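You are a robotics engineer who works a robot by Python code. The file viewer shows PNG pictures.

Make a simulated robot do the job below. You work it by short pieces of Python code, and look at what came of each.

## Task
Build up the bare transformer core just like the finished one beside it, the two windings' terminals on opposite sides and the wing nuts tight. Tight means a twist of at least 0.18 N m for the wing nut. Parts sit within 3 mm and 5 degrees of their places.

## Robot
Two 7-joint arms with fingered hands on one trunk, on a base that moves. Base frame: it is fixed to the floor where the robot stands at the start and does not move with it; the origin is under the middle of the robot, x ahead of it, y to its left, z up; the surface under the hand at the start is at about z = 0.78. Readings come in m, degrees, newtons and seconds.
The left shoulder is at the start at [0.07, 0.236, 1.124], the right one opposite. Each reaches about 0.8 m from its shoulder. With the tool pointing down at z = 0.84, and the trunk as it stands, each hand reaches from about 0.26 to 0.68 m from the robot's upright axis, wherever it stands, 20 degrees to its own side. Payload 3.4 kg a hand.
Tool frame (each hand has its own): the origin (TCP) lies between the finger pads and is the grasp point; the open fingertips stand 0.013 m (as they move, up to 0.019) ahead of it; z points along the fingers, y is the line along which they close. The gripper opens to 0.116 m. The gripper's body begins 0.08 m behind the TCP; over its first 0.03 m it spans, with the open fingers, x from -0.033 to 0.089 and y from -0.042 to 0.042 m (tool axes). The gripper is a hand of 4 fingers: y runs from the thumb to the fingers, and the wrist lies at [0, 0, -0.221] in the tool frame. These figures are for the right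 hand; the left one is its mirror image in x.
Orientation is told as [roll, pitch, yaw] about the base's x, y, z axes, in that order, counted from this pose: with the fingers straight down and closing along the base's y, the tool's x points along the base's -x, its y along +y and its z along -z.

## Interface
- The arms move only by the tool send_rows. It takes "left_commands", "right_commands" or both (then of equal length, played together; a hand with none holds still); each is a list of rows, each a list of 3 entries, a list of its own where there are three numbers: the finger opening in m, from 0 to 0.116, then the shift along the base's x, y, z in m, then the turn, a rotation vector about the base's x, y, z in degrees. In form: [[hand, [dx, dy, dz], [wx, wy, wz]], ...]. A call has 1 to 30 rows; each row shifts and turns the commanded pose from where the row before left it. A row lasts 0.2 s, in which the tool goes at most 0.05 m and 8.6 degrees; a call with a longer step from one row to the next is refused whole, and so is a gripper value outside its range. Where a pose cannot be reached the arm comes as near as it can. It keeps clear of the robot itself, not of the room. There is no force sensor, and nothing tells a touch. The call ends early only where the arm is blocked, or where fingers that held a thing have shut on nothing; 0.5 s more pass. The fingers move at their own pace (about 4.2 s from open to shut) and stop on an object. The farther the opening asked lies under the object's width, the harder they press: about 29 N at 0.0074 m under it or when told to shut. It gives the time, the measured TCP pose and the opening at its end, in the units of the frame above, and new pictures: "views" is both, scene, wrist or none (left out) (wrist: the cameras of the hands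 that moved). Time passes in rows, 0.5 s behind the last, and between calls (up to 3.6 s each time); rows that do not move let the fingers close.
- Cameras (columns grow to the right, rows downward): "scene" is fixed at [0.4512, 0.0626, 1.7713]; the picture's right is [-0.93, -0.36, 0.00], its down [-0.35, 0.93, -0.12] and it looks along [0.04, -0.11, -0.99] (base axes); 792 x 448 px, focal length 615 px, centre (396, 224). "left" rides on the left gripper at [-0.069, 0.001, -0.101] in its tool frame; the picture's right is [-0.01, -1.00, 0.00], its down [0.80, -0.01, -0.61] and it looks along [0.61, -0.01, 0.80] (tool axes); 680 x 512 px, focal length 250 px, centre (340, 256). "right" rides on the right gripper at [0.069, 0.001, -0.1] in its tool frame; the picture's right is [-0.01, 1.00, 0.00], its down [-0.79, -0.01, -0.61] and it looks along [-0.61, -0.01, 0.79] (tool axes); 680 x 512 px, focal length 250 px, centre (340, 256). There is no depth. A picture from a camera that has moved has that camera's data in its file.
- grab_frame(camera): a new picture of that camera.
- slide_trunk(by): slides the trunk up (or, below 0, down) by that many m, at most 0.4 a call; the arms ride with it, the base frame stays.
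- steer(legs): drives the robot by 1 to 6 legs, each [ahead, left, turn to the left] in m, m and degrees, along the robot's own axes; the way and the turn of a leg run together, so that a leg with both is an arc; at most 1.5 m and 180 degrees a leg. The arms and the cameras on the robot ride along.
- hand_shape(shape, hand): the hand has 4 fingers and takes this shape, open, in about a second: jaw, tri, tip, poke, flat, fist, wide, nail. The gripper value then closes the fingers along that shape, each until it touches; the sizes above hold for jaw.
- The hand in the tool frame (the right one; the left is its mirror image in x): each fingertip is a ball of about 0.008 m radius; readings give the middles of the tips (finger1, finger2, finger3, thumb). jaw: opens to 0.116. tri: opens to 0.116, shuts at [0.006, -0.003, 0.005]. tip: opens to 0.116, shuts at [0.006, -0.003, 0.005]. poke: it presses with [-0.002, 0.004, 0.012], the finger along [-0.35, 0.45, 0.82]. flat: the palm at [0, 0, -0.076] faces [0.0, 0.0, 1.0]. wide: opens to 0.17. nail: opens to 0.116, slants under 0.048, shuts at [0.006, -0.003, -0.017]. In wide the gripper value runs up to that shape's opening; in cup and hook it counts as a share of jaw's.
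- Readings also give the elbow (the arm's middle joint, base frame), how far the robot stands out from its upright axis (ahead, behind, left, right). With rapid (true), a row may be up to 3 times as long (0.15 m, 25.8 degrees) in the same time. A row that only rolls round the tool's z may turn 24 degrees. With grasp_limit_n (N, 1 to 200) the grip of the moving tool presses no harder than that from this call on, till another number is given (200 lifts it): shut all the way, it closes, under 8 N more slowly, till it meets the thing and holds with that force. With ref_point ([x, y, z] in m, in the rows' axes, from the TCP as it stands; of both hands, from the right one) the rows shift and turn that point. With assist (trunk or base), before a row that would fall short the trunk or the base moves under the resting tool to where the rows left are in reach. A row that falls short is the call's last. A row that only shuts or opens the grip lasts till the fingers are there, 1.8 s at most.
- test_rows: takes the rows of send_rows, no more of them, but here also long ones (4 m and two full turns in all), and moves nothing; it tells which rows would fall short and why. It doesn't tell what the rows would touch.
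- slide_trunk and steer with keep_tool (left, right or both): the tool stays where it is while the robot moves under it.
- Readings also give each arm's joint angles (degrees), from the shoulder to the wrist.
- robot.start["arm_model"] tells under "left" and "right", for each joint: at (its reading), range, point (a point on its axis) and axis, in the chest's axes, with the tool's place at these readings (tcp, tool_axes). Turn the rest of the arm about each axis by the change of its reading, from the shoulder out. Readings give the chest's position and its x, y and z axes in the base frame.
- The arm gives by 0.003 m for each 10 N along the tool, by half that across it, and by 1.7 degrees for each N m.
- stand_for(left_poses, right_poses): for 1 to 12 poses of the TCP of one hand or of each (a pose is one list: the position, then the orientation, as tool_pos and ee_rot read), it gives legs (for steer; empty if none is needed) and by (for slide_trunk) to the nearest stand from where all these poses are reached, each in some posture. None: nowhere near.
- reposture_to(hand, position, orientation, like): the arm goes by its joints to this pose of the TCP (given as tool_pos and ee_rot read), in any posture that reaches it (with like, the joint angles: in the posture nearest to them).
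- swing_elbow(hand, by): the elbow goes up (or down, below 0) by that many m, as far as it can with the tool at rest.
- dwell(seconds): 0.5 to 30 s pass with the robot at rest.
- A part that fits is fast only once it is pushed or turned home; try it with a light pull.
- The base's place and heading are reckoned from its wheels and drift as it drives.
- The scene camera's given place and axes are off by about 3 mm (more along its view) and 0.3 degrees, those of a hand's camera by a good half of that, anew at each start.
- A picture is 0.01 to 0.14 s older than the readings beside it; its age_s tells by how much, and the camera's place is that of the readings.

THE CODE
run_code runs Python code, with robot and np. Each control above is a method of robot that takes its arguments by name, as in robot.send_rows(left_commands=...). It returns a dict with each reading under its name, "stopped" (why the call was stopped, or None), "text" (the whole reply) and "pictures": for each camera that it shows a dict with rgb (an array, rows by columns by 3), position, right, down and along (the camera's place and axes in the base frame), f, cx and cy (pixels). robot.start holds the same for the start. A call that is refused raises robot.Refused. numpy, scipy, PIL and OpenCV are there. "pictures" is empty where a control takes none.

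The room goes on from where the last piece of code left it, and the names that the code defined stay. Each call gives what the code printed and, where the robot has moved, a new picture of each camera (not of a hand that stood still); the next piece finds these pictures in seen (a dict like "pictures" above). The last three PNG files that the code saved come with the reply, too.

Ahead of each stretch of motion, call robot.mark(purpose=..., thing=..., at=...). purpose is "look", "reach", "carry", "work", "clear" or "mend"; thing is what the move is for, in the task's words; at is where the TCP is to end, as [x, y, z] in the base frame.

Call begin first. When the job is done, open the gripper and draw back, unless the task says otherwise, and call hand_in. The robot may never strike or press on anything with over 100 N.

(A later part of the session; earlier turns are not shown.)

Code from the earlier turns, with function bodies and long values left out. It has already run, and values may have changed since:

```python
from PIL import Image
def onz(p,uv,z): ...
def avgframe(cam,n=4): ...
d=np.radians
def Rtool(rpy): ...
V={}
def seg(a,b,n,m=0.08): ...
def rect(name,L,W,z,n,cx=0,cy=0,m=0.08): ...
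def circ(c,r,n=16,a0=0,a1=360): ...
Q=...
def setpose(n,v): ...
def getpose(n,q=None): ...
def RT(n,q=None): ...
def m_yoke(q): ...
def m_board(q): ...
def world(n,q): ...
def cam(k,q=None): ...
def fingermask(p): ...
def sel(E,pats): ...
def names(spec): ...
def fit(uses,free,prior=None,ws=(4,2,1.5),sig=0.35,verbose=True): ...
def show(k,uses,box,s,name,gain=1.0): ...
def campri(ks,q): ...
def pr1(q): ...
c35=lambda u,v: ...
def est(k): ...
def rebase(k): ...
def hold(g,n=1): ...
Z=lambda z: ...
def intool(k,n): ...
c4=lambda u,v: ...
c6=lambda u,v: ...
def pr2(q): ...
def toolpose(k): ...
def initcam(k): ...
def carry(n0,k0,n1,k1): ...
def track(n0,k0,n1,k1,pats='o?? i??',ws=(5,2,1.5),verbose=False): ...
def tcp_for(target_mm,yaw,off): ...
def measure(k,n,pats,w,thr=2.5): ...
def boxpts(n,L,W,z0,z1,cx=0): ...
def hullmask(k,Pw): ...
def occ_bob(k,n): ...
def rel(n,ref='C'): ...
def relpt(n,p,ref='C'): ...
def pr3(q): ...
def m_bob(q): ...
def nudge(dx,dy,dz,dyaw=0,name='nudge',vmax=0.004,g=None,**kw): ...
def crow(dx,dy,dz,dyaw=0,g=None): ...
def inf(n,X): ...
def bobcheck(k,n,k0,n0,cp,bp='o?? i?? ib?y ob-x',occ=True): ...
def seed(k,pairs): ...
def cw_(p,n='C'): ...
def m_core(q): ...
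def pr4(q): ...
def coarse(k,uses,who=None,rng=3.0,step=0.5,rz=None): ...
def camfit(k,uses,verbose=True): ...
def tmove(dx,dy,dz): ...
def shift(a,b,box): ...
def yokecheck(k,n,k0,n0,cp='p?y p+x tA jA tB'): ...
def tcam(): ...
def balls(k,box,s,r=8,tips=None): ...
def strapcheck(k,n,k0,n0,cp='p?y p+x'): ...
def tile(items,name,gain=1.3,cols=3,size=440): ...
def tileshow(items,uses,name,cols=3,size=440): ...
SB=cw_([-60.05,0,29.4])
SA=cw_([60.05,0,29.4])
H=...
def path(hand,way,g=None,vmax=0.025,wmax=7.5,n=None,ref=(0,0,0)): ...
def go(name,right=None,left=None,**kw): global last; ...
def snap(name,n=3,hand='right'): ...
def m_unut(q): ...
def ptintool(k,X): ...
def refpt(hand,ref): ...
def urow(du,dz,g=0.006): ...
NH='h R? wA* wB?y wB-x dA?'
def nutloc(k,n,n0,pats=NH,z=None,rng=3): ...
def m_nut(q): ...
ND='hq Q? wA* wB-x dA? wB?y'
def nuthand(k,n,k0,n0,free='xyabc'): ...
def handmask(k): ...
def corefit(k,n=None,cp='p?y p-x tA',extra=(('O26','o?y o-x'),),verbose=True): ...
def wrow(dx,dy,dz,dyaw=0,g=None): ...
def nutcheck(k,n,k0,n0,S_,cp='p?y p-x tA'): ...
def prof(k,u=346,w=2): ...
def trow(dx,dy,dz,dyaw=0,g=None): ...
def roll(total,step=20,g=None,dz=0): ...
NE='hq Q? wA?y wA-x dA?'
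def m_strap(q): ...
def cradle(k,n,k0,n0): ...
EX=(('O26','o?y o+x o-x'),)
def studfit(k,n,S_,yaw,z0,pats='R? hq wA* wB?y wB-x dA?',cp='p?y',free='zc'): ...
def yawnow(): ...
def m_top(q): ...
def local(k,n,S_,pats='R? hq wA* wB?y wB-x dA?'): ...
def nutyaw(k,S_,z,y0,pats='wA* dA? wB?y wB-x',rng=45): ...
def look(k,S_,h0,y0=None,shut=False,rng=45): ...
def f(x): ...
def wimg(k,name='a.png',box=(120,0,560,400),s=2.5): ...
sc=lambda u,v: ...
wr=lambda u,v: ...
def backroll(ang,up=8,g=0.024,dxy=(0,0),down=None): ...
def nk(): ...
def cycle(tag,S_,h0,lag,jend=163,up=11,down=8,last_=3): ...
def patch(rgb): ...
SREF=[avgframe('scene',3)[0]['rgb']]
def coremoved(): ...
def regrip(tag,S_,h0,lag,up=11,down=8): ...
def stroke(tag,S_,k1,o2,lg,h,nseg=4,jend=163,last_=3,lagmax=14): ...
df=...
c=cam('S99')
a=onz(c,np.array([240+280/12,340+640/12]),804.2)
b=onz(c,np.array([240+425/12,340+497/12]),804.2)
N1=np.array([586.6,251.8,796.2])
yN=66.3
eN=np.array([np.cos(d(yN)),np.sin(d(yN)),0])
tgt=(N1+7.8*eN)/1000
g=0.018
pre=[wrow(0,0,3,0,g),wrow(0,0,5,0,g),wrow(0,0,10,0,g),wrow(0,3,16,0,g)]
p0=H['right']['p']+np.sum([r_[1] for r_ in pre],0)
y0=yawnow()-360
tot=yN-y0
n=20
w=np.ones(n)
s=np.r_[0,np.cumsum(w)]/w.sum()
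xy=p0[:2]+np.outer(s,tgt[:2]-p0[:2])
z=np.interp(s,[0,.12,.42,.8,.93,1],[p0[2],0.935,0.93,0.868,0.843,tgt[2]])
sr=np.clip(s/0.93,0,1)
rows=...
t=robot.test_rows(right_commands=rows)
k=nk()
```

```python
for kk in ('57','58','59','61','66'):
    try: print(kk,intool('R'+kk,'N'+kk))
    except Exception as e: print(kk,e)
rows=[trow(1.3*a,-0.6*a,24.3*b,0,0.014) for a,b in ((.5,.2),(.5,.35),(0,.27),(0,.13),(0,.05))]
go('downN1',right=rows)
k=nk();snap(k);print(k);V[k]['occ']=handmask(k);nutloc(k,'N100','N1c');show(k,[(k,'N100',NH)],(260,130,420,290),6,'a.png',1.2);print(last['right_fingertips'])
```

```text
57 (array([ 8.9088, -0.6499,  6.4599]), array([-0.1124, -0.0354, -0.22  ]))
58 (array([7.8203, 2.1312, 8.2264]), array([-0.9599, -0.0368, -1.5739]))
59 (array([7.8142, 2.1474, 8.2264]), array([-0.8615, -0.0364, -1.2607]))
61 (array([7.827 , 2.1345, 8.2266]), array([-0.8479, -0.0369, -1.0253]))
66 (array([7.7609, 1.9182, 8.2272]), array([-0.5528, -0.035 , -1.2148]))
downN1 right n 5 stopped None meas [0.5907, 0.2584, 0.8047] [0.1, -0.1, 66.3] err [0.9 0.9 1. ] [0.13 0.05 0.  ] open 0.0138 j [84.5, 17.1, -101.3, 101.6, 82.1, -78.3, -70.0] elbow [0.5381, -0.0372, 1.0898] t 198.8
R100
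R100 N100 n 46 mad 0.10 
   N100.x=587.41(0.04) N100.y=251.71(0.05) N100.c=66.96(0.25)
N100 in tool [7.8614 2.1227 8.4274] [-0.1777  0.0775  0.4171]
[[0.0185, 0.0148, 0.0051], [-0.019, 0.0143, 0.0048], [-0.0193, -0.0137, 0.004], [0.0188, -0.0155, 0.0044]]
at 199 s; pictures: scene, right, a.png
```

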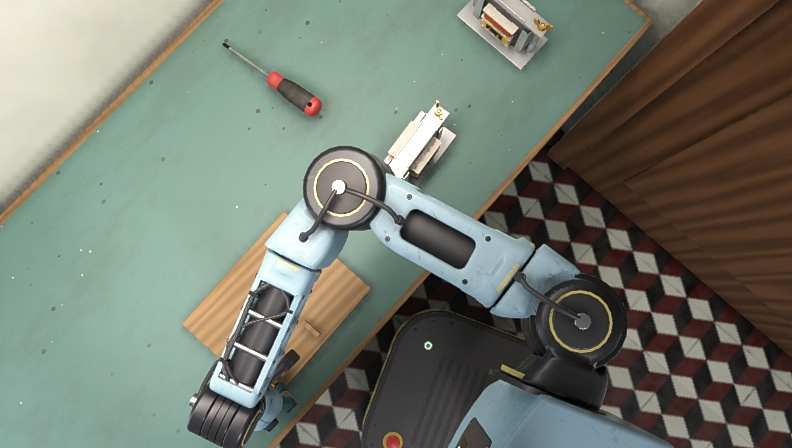

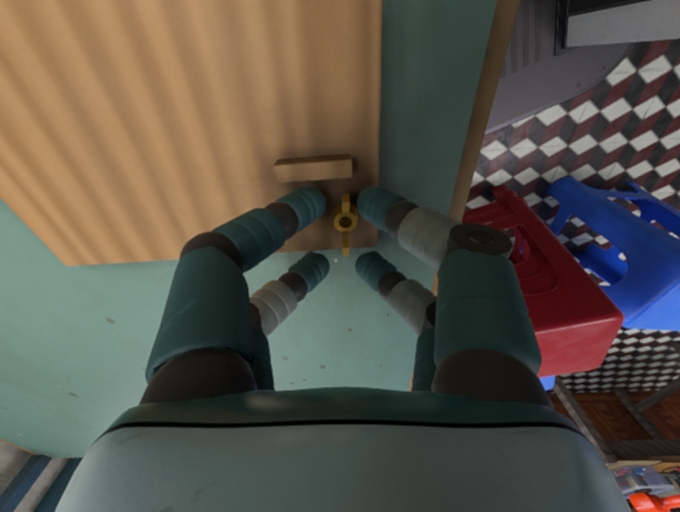

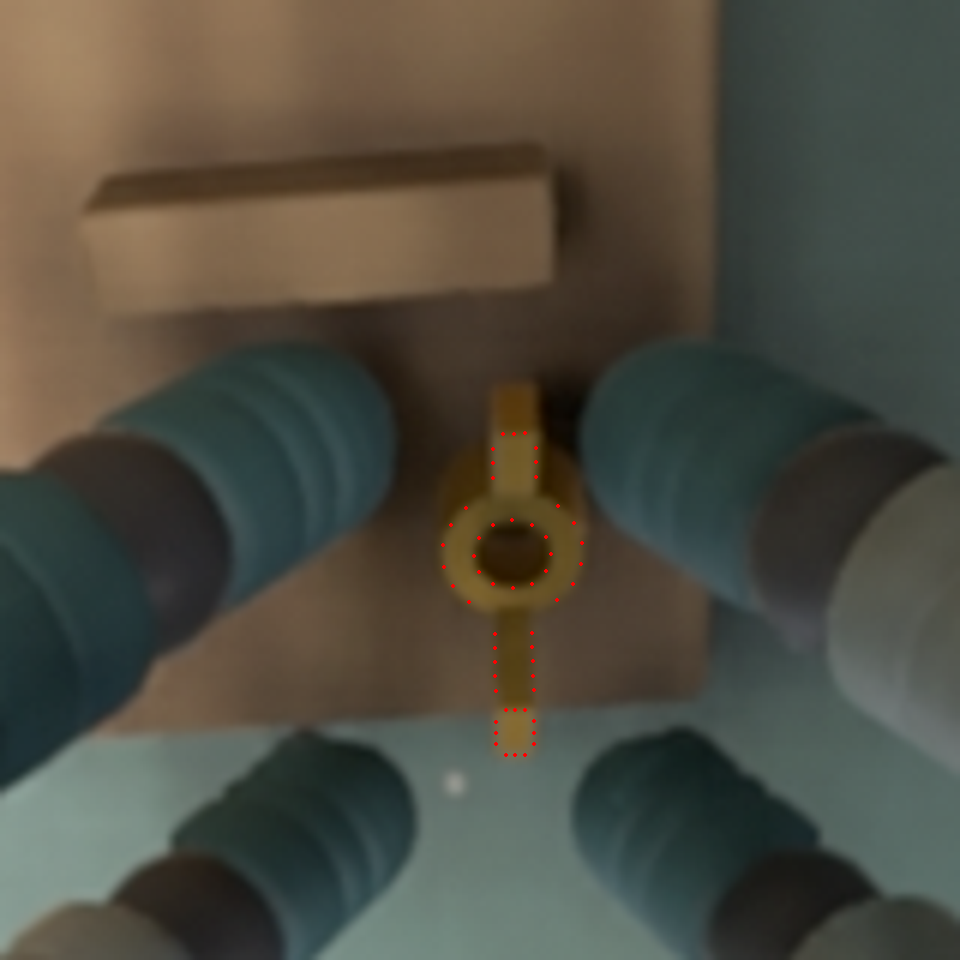

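```python
go('gripN1',right=[trow(0,1.0,0.3,0,0.0)]+hold(0.0,2),grasp_limit_n=10)
k=nk();snap(k);print(k);V[k]['occ']=handmask(k);V[k]['held']=('N101',);nuthand(k,'N101','R100','N100','xyac');show(k,[(k,'N101',ND)],(260,150,420,310),6,'a.png',1.2);print(last['right_fingertips'])
```

```text
gripN1 right n 3 stopped None meas [0.5892, 0.2584, 0.8032] [0.1, -0.1, 66.3] err [ 0.4  0.5 -0.2] [0.13 0.05 0.  ] open 0.0 j [84.4, 17.0, -101.3, 101.7, 82.0, -78.3, -69.7] elbow [0.5389, -0.0358, 1.0897] t 199.9
R101
N101 in tool [7.5137 1.2435 8.4244] [-1.2097  0.0731 -0.5953] base [ 7.5272  1.0537 17.4224]
[[0.0197, 0.0097, 0.005], [-0.0185, 0.0046, 0.004], [-0.0186, -0.0073, 0.0049], [0.0189, -0.0064, 0.0051]]
at 200 s; pictures: scene, right, a.png
```

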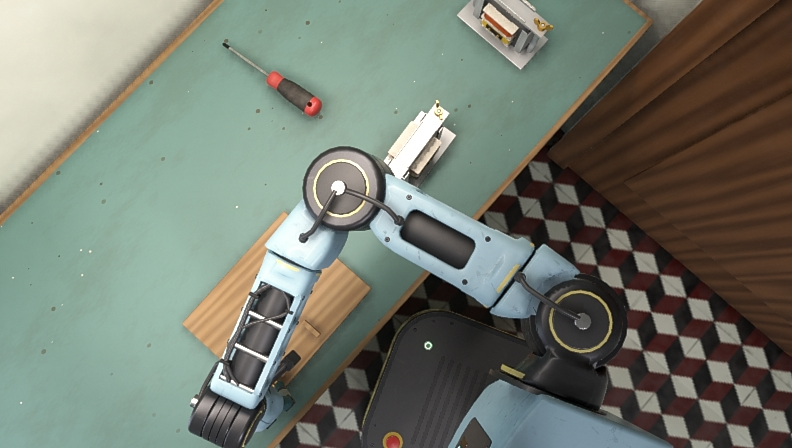

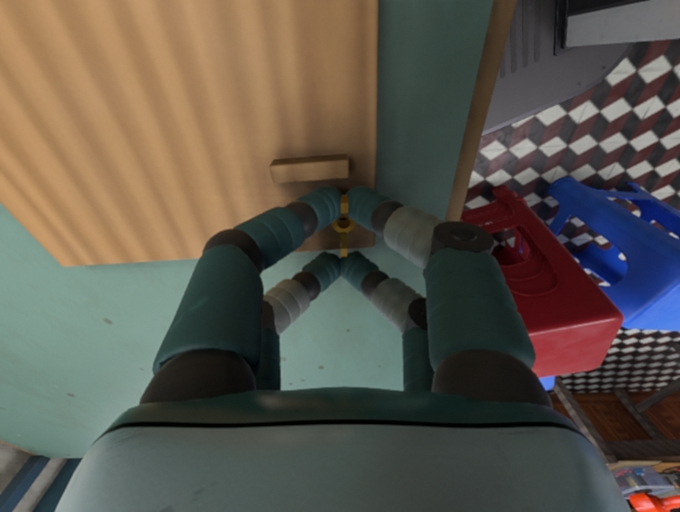

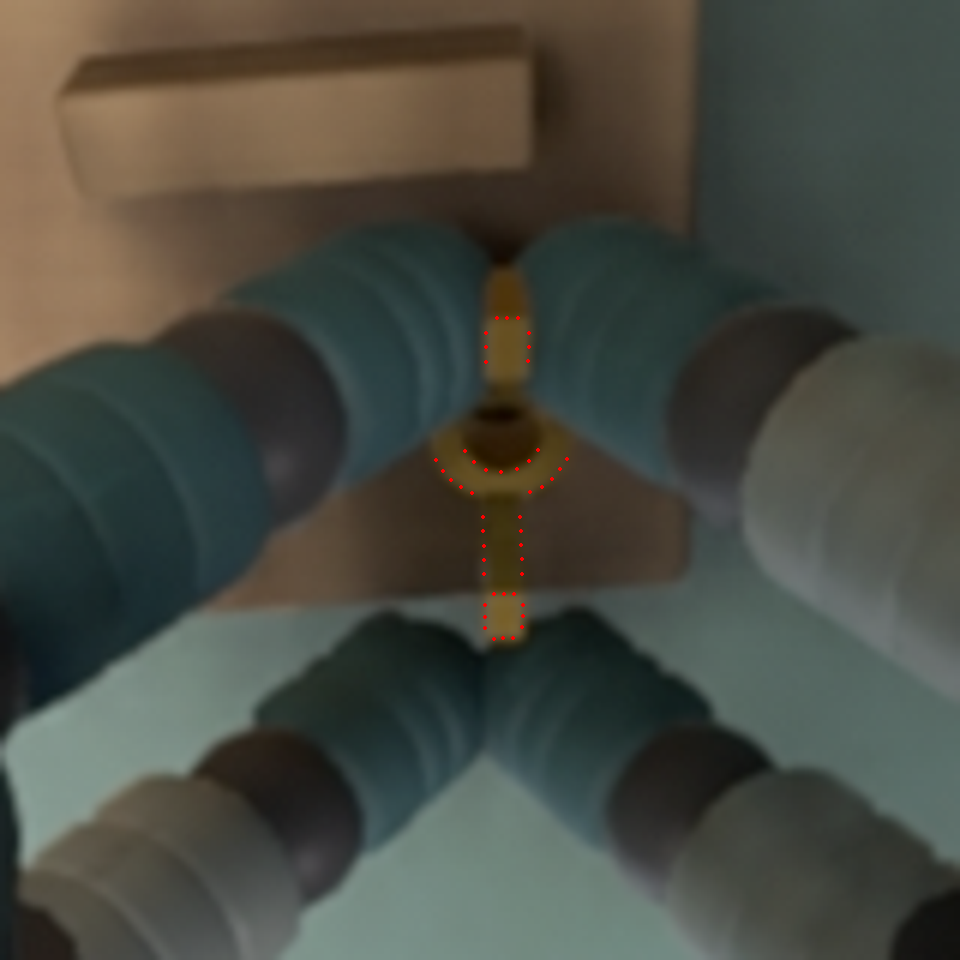

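```python
k='R101';setpose('N101',np.r_[getpose('N101')[:2],796.16,0,0,Q['N101.c']]);U=[(k,'N101',ND)];coarse(k,U,'N101',rng=3,step=.25,rz=0);fit(U,'N101:xyac',ws=(2,1.5));print(intool(k,'N101'))
nt=intool(k,'N101')[0];RA=Rtool([0,0,103]);pA=(SA+[0,0,3.9]-RA@nt)/1000;print(pA)
robot.mark(purpose='carry',thing='second wing nut',at=[float(v) for v in pA])
rows=[wrow(0,0,z) for z in (3,6,7,5)]
go('liftN1',right=rows)
k=nk();snap(k);print(k);V[k]['occ']=handmask(k);V[k]['held']=('N102',);nuthand(k,'N102','R101','N101','xyac');show(k,[(k,'N102',ND)],(260,150,420,310),6,'a.png',1.2);print(last['right_fingertips'])
```

```text
R101 N101 n 48 mad 0.10 dA-:-0.7
   N101.x=586.26(0.05) N101.y=250.98(0.05) N101.a=-0.95(0.47) N101.c=65.79(0.21)
(array([7.7229, 1.2393, 8.0946]), array([-1.202 ,  0.1416, -0.5957]))
[ 0.5263 -0.1044  0.8886]
liftN1 right n 4 stopped None meas [0.5879, 0.2579, 0.8253] [0.1, -0.1, 66.3] err [-0.9 -0.   0.9] [0.13 0.05 0.  ] open 0.0 j [86.2, 17.7, -99.4, 103.4, 83.9, -80.4, -69.4] elbow [0.5435, -0.0403, 1.1043] t 201.2
R102
N102 in tool [7.5493 1.5778 8.0964] [-1.0584  0.1422 -0.4529] base [ 7.573   1.4117 17.0948]
[[0.0195, 0.0079, 0.0054], [-0.0185, 0.0046, 0.004], [-0.0196, -0.0061, 0.0039], [0.0188, -0.0046, 0.0048]]
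at 201 s; pictures: scene, right, a.png
```

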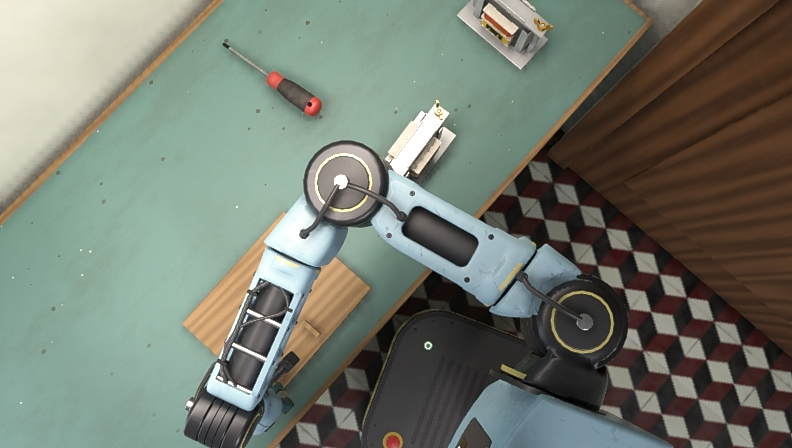

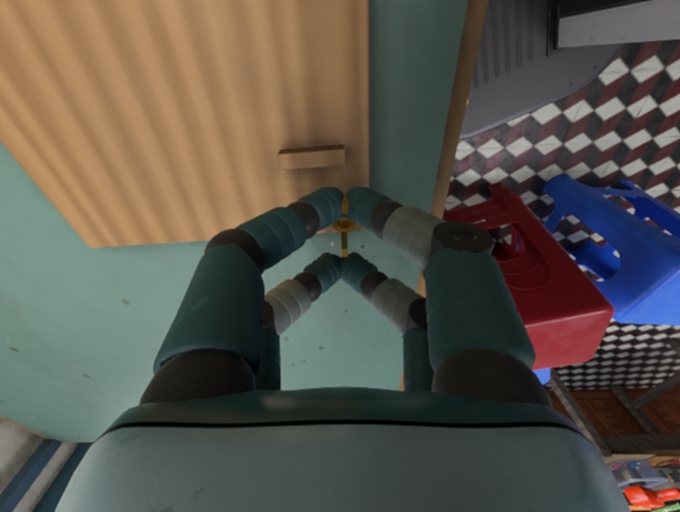

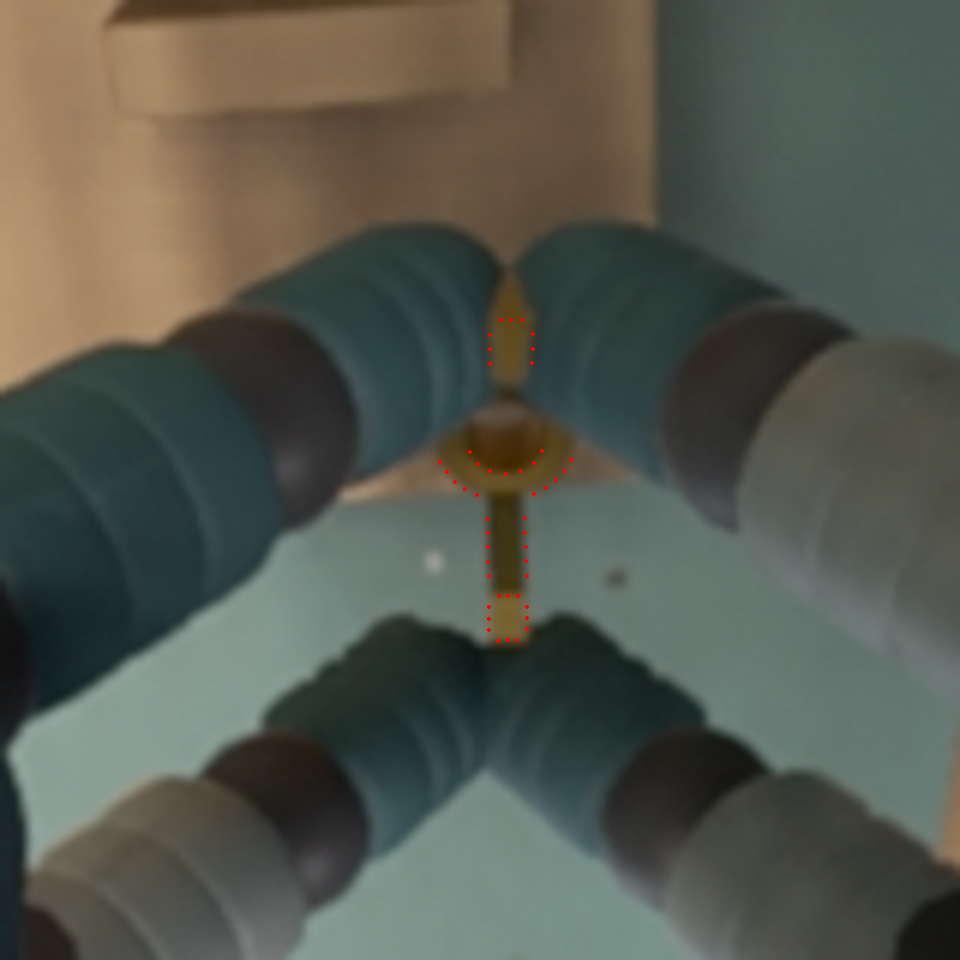

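```python
way=[([0.575,0.10,0.826],Rtool([0,0,80])),([0.556,0.01,0.862],Rtool([0,0,91])),([0.538,-0.055,0.902],Rtool([0,0,99])),([0.529,-0.092,0.904],Rtool([0,0,102.5])),([pA[0],pA[1],0.899],RA)]
rows=path('right',way,g=0.0,vmax=0.018);print(len(rows))
go('carryN1',right=rows)
k=nk();print(k);e=nutcheck(k,'N103','R102','N102',SA,cp='p?y p+x');show(k,[(k,'N103',ND),(k,'C','p?y p+x tA'),(k,'O26','o?y o-x')],(220,80,460,320),4.5,'a.png',1.2);print(campri([k],Q)[:6])
```

```text
23
carryN1 right n 23 stopped None meas [0.5261, -0.1032, 0.8999] [0.2, 0.1, 103.1] err [-0.2  1.2  0.9] [-0.14  0.17  0.1 ] open 0.0 j [95.1, 98.4, -95.2, 134.6, 89.3, -90.4, -156.3] elbow [0.2646, -0.2611, 1.1209] t 207.1
R103
N103 in tool [7.7406 1.2077 8.096 ] [-0.9079  0.1422 -0.3771] base [ 7.7639  1.0652 17.0949]
N103 in tool [7.7398 1.2077 8.0973] [-0.9082  0.1422 -0.3774] base [ 7.7631  1.0652 17.0961]
base minus stud top [-0.2297  1.3233  4.9992] [[0.0195, 0.0079, 0.0054], [-0.0185, 0.0046, 0.004], [-0.0196, -0.0061, 0.0039], [0.0192, -0.0061, 0.0053]]
[-1.2428 -0.6759 -0.3513 -2.4575 -0.7622  0.0616]
at 207 s; pictures: scene, right, a.png
```

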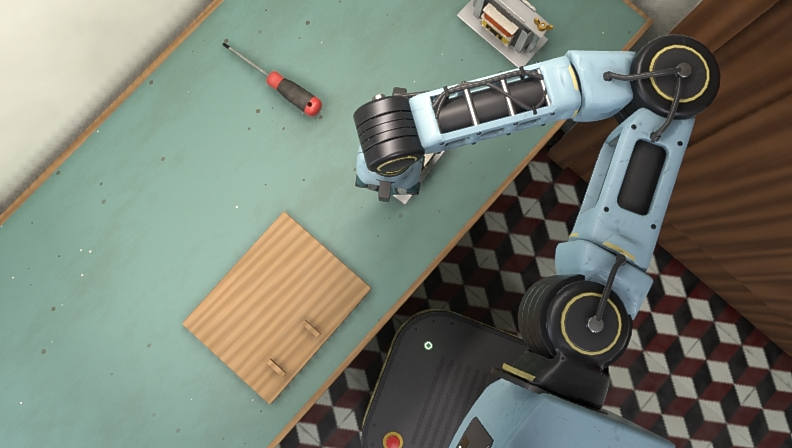

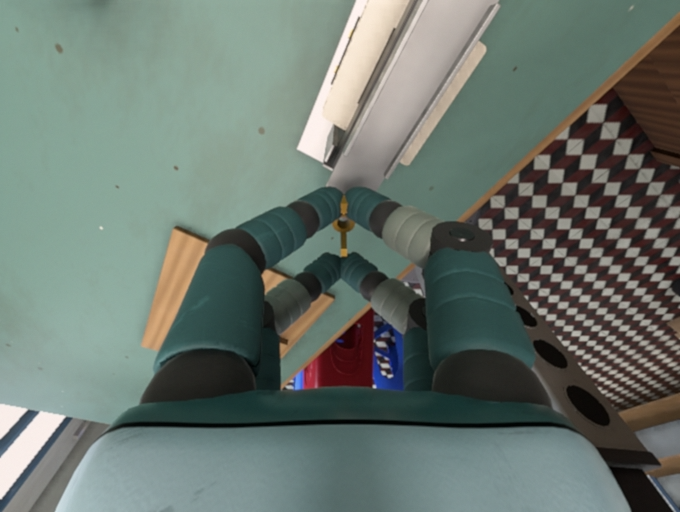

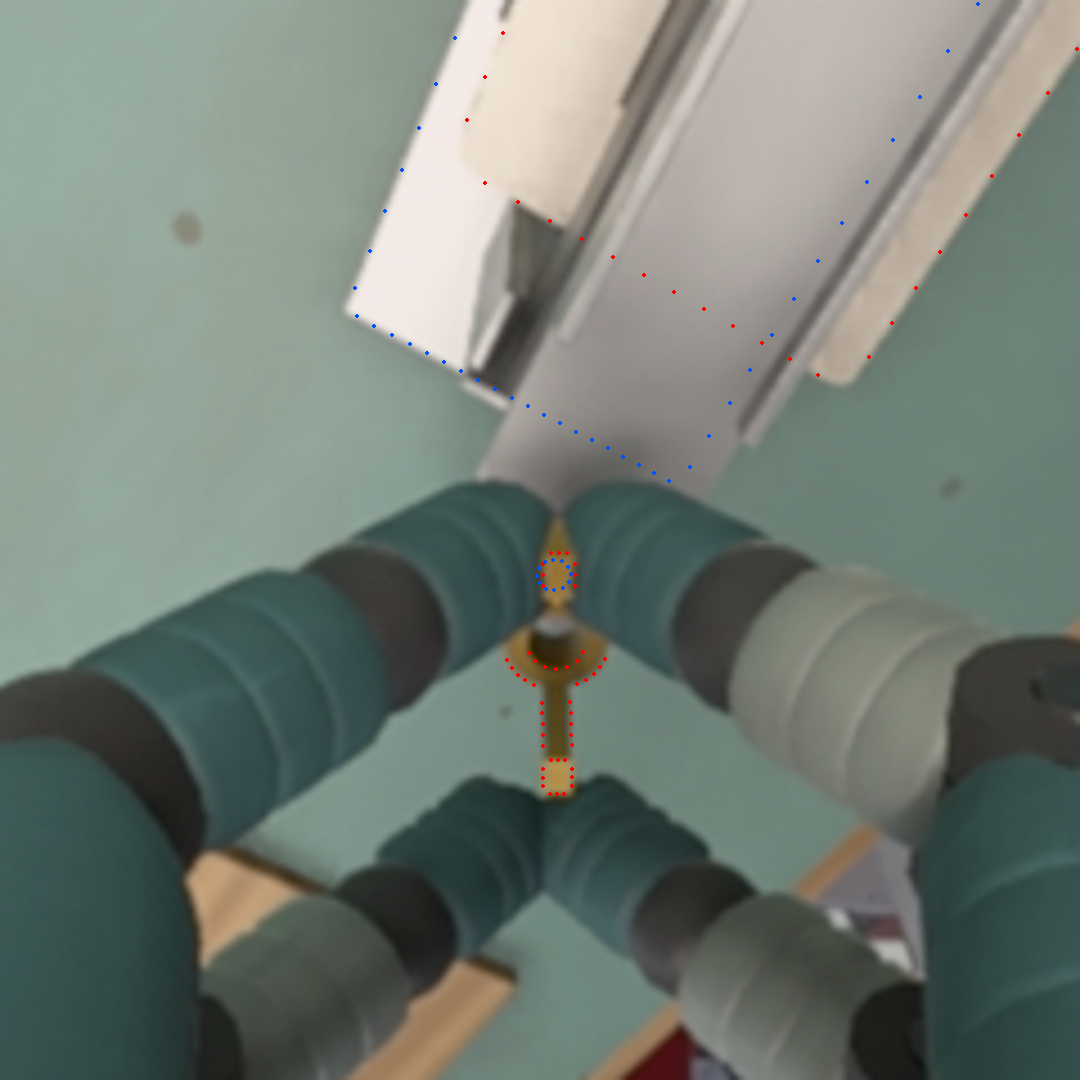

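```python
def ncheck(k0,n0):
    k=nk();n='N'+k[1:];snap(k);nuthand(k,n,k0,n0,'xyac')
    V[k]['occ']=handmask(k)|hullmask(k,boxpts(n,34,15,8,-9))|hullmask(k,boxpts('C',142,30,26,0));V[k]['held']=(n,)
    U=[(k,'C','p-y p+x'),(k,'O26','o?y o-x')];camfit(k,U,False);nuthand(k,n,k0,n0,'xyac');e=cw_([0,0,-9],n)-SA
    print(k,'base minus stud top',e,campri([k],Q)[:6].round(1),last['right_fingertips']);show(k,U+[(k,n,ND),(k,'C','tA'),(k,'S43','l? s??')],(250,110,430,290),6,'a.png',1.2);return k,n,e
go('lowA1',right=[wrow(0.15,-0.7,-2.5),wrow(0,-0.3,-2)])
k,n,e=ncheck('R103','N103')
```

```text
lowA1 right n 2 stopped None meas [0.5259, -0.1045, 0.8961] [0.2, 0.1, 103.0] err [-0.6  0.9  1.6] [-0.14  0.17 -0.  ] open 0.0 j [94.6, 98.5, -95.5, 134.4, 88.8, -89.7, -156.6] elbow [0.2646, -0.2594, 1.1181] t 207.9
N104 in tool [7.8648 0.8737 8.0969] [0.5872 0.1429 0.3475] base [ 7.8878  0.9658 17.0964]
N104 in tool [7.8639 0.8738 8.0984] [0.5856 0.1409 0.3458] base [ 7.8866  0.9657 17.0979]
R104 base minus stud top [ 0.0012 -0.1479  1.1452] [-3.6  1.3 -0.3 -1.8 -1.6 -0.8] [[0.0195, 0.0079, 0.0054], [-0.0185, 0.0046, 0.004], [-0.0196, -0.0061, 0.0039], [0.0192, -0.0061, 0.0053]]
at 208 s; pictures: scene, right, a.png
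```

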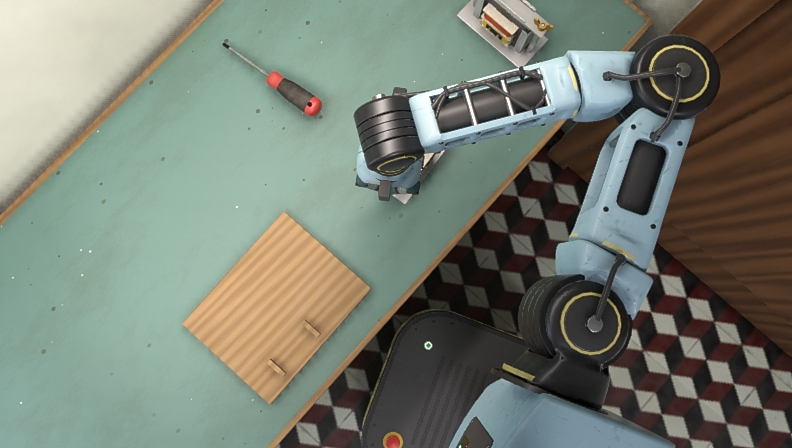

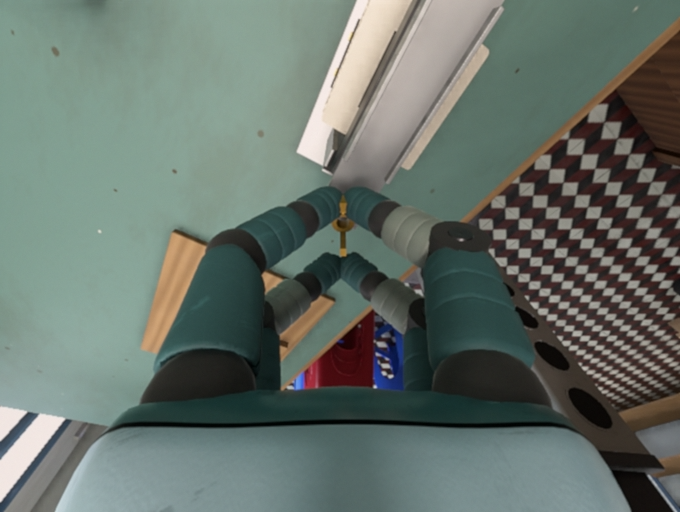

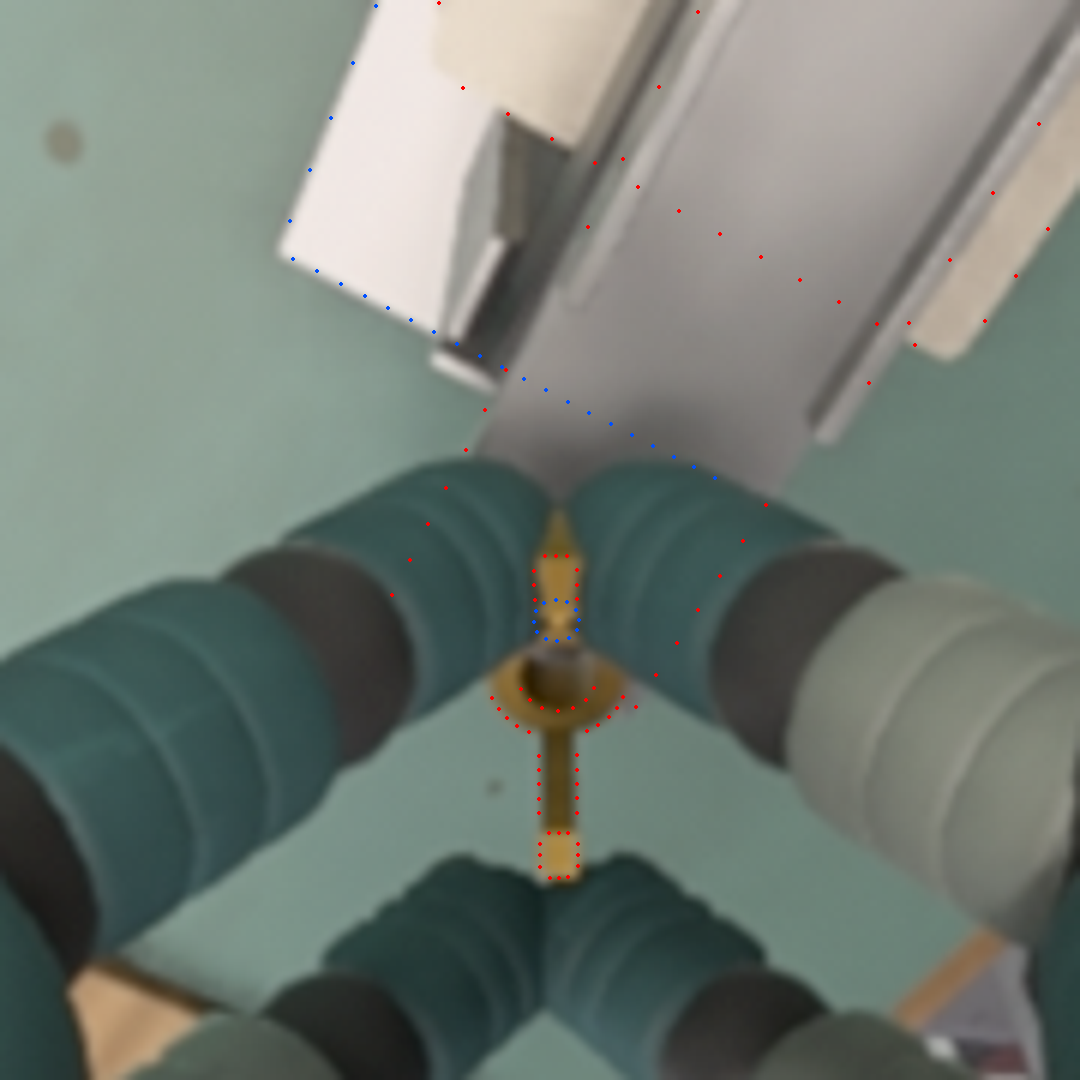

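```python
go('lowA2',right=[trow(0,0.3,2.0),trow(0,0,2.0)])
k,n,e=ncheck(k,n)
```

```text
lowA2 right n 2 stopped None meas [0.5251, -0.1052, 0.8917] [0.2, 0.1, 103.0] err [-1.1  0.3  1.2] [-0.14  0.17 -0.  ] open 0.0 j [94.1, 98.5, -95.9, 134.5, 88.2, -89.1, -156.6] elbow [0.2646, -0.2594, 1.1181] t 208.7
N105 in tool [7.8433 0.939  8.0984] [0.7903 0.1406 0.1158] base [ 7.8657  1.0631 17.0976]
N105 in tool [7.8435 0.939  8.0982] [0.7883 0.1412 0.1139] base [ 7.8659  1.0628 17.0973]
R105 base minus stud top [-0.5344 -0.0218 -2.4702] [-2.8  2.1 -0.8 -1.2 -1.5 -0.7] [[0.0195, 0.0079, 0.0054], [-0.0185, 0.0046, 0.004], [-0.0196, -0.0061, 0.0039], [0.0192, -0.0061, 0.0053]]
at 209 s; pictures: scene, right, a.png
```

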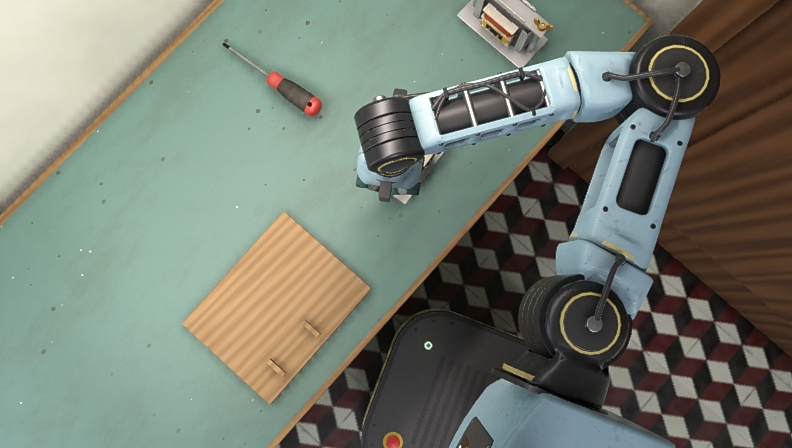

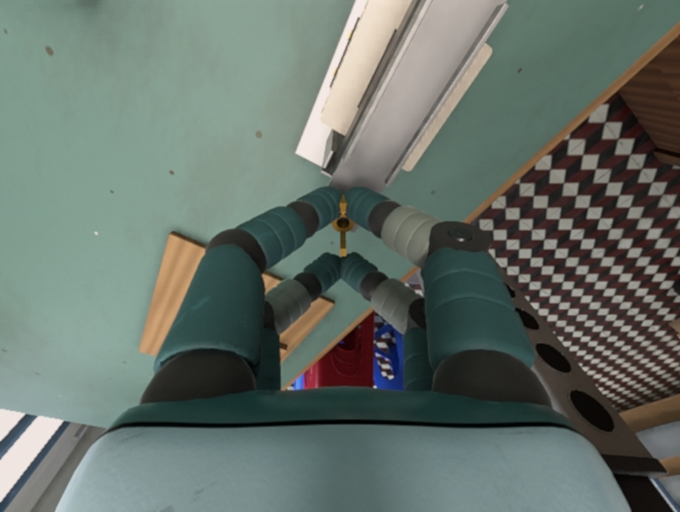

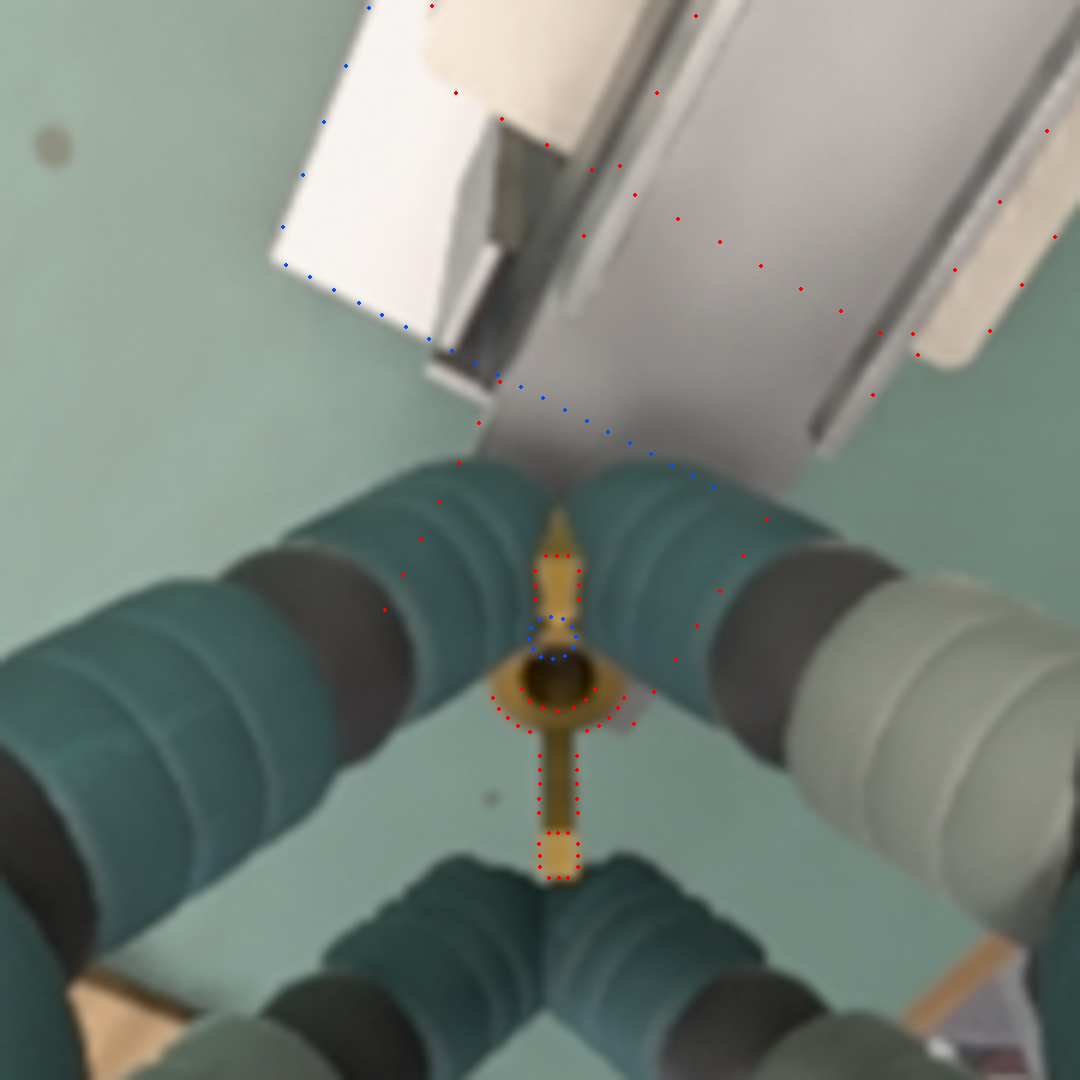

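```python
go('lowA3',right=[wrow(0.2,0,-1.8),wrow(0,0,-1.4)])
k,n,e=ncheck(k,n)
tile([('R65',(343,225),40),('R66',(343,225),40),(k,(343,225),40)],'b.png',cols=3,size=450)
```

```text
lowA3 right n 2 stopped None meas [0.527, -0.1045, 0.8874] [0.2, 0.1, 103.0] err [0.6 1.  0.1] [-0.14  0.17 -0.  ] open 0.0 j [93.7, 98.4, -96.2, 134.2, 87.8, -88.5, -156.7] elbow [0.2646, -0.2594, 1.1181] t 209.4
N106 in tool [7.522  1.0124 8.0984] [1.117  0.1413 0.1718] base [ 7.5447  1.1878 17.0967]
N106 in tool [7.5231 1.0124 8.0966] [1.1174 0.1412 0.1722] base [ 7.5458  1.1879 17.0949]
R106 base minus stud top [-0.3483  0.31   -5.8632] [-4.2  0.9 -0.  -2.  -1.4 -0.6] [[0.0195, 0.0079, 0.0054], [-0.0185, 0.0046, 0.004], [-0.0196, -0.0061, 0.0039], [0.0192, -0.0061, 0.0053]]
at 209 s; pictures: scene, a.png, b.png
```

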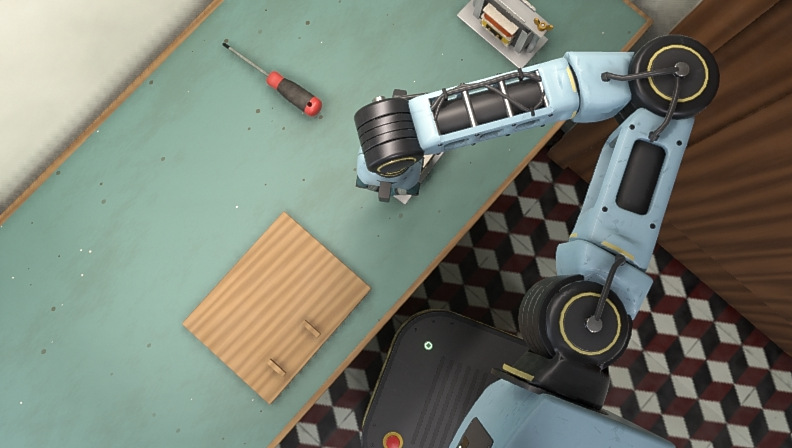

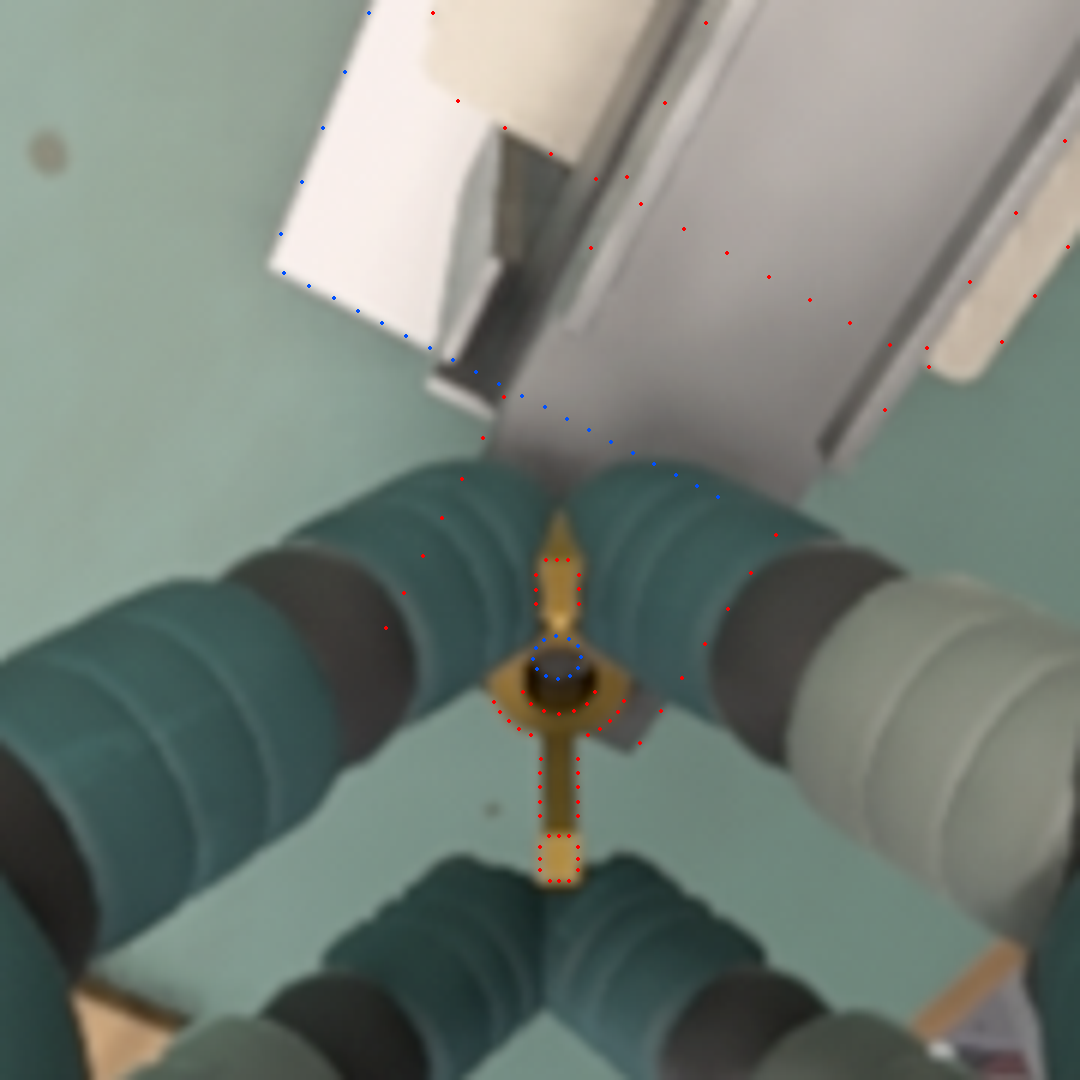

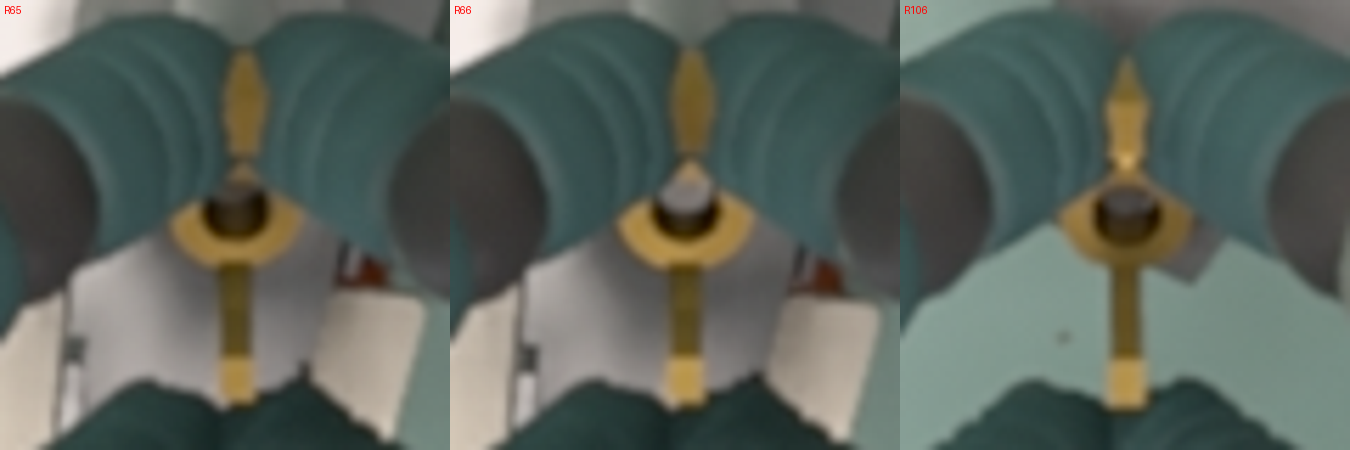

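```python
robot.mark(purpose='work',thing='second wing nut',at=[float(SA[0])/1000,float(SA[1])/1000,0.890])
go('centreA',right=hold(0.018)+[trow(2.5,0.3,-2.0,0,0.018),trow(3.3,0.4,-1.5,0,0.018),trow(1.7,0.2,0,0,0.018)])
def look(k,S_,h0,y0=None,shut=False,rng=45):
    snap(k);n='N'+k[1:];y0=yawnow() if y0 is None else y0;cp='p?y p-x' if S_ is SB else 'p?y p+x';pats=NE if shut else 'R? hq wA* wB?y wB-x dA?'
    setpose(n,[S_[0],S_[1],S_[2]+h0,0,0,y0]);V[k]['occ']=handmask(k)|hullmask(k,boxpts(n,34,25,8,-9))|hullmask(k,boxpts('C',140,28,26,0));V[k]['held']=(n,)
    U=[(k,'C',cp)]+[(k,a,b) for a,b in EX];camfit(k,U,False)
    Q[n+'.c']=nutyaw(k,S_,S_[2]+h0,y0,rng=rng);fit([(k,n,pats)],n+':zc',ws=(2.5,1.5),verbose=False)
    h=local(k,n,S_,pats);o=ptintool(k,S_);lag=(intool(k,'Nl')[1][2]+90)%180-90
    print('   h %.2f'%(Q[n+'.z']-S_[2]),'nut yaw %.1f'%Q['Nl.c'],'lag %.1f'%lag,'stud in tool',o,'camres',campri([k],Q)[:6].round(1),last['right_fingertips']);return o,lag,h
k=nk();o,lag,h=look(k,SA,3.9,rng=25);show(k,[(k,'Nl','R? hq wA* wB?y wB-x dA?'),(k,'Tl','t')],(270,160,410,300),7,'a.png',1.3)
```

```text
centreA right n 4 stopped None meas [0.5277, -0.1127, 0.8919] [0.2, 0.1, 103.0] err [0.5 0.3 1.1] [-0.14  0.17 -0.  ] open 0.0178 j [93.7, 99.2, -95.6, 133.3, 88.2, -89.0, -158.5] elbow [0.2603, -0.2614, 1.1202] t 211.4
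R107 local height 3.97 nut in tool [-0.7031  0.328  10.8957]
   h 3.88 nut yaw 102.7 lag -0.3 stud in tool [-0.7002  0.5811 14.7731] camres [-0.8  1.9 -0.3 -1.3 -0.2 -0.4] [[0.019, 0.0173, 0.0047], [-0.0197, 0.0169, 0.0034], [-0.0192, -0.0172, 0.0054], [0.0184, -0.018, 0.0046]]
at 211 s; pictures: scene, right, a.png
```

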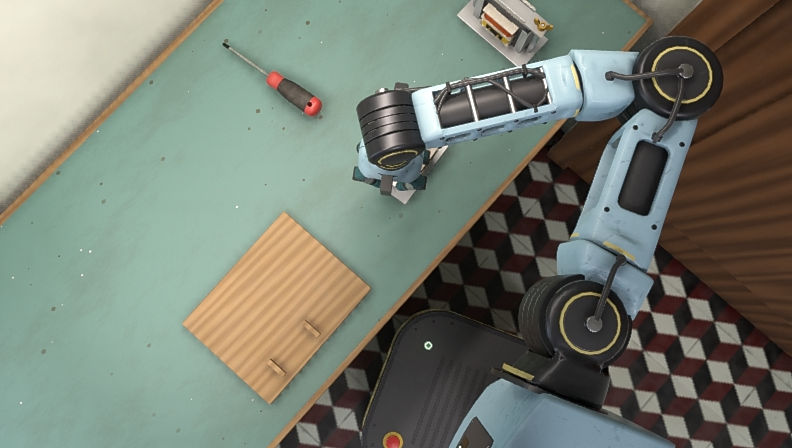

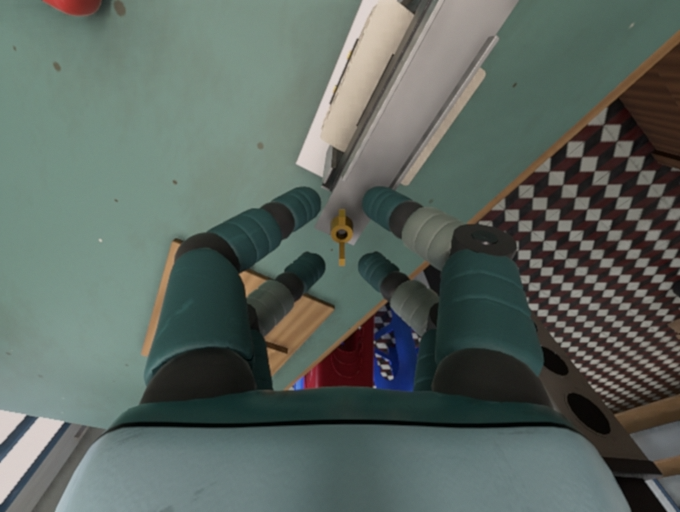

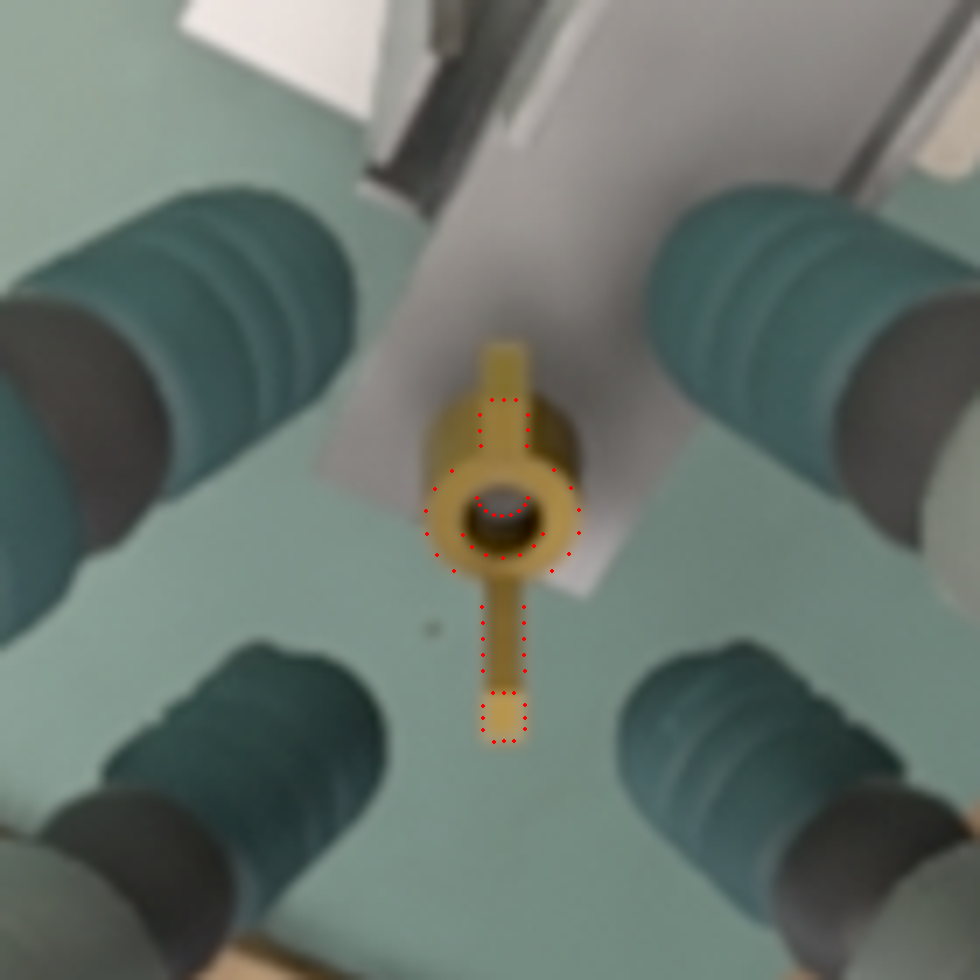

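```python
SREF2=[avgframe('scene',3)[0]['rgb']]
go('startA',right=[trow(-0.4,0.2,0.3,0,0.004)]+hold(0.004)+[wrow(0,0,-1.2,-4,0.004)]+roll(-100,20,0.004))
k=nk();o,lag,h=look(k,SA,3.7,yawnow()+10,shut=True,rng=35);show(k,[(k,'Nl',NE),(k,'Tl','t')],(270,160,410,300),7,'a.png',1.3)
```

```text
startA right n 9 stopped None meas [0.5264, -0.1117, 0.8908] [0.2, -0.1, -1.2] err [-0.5  0.9  1.5] [ 0.2 -0.1 -0.2] open 0.0034 j [95.6, 99.5, -97.3, 133.6, 88.1, -89.1, -54.2] elbow [0.2594, -0.2609, 1.1143] t 214.2
R108 local height 3.65 nut in tool [0.5499 0.4788 9.6066]
   h 3.64 nut yaw 8.4 lag 9.6 stud in tool [ 0.5376  0.4753 13.2433] camres [ 1.8  0.9 -1.  -0.3  2.6 -0.7] [[0.0187, 0.0095, 0.0045], [-0.0198, 0.0099, 0.0051], [-0.0192, -0.0096, 0.005], [0.0187, -0.0096, 0.0051]]
at 214 s; pictures: scene, right, a.png
```

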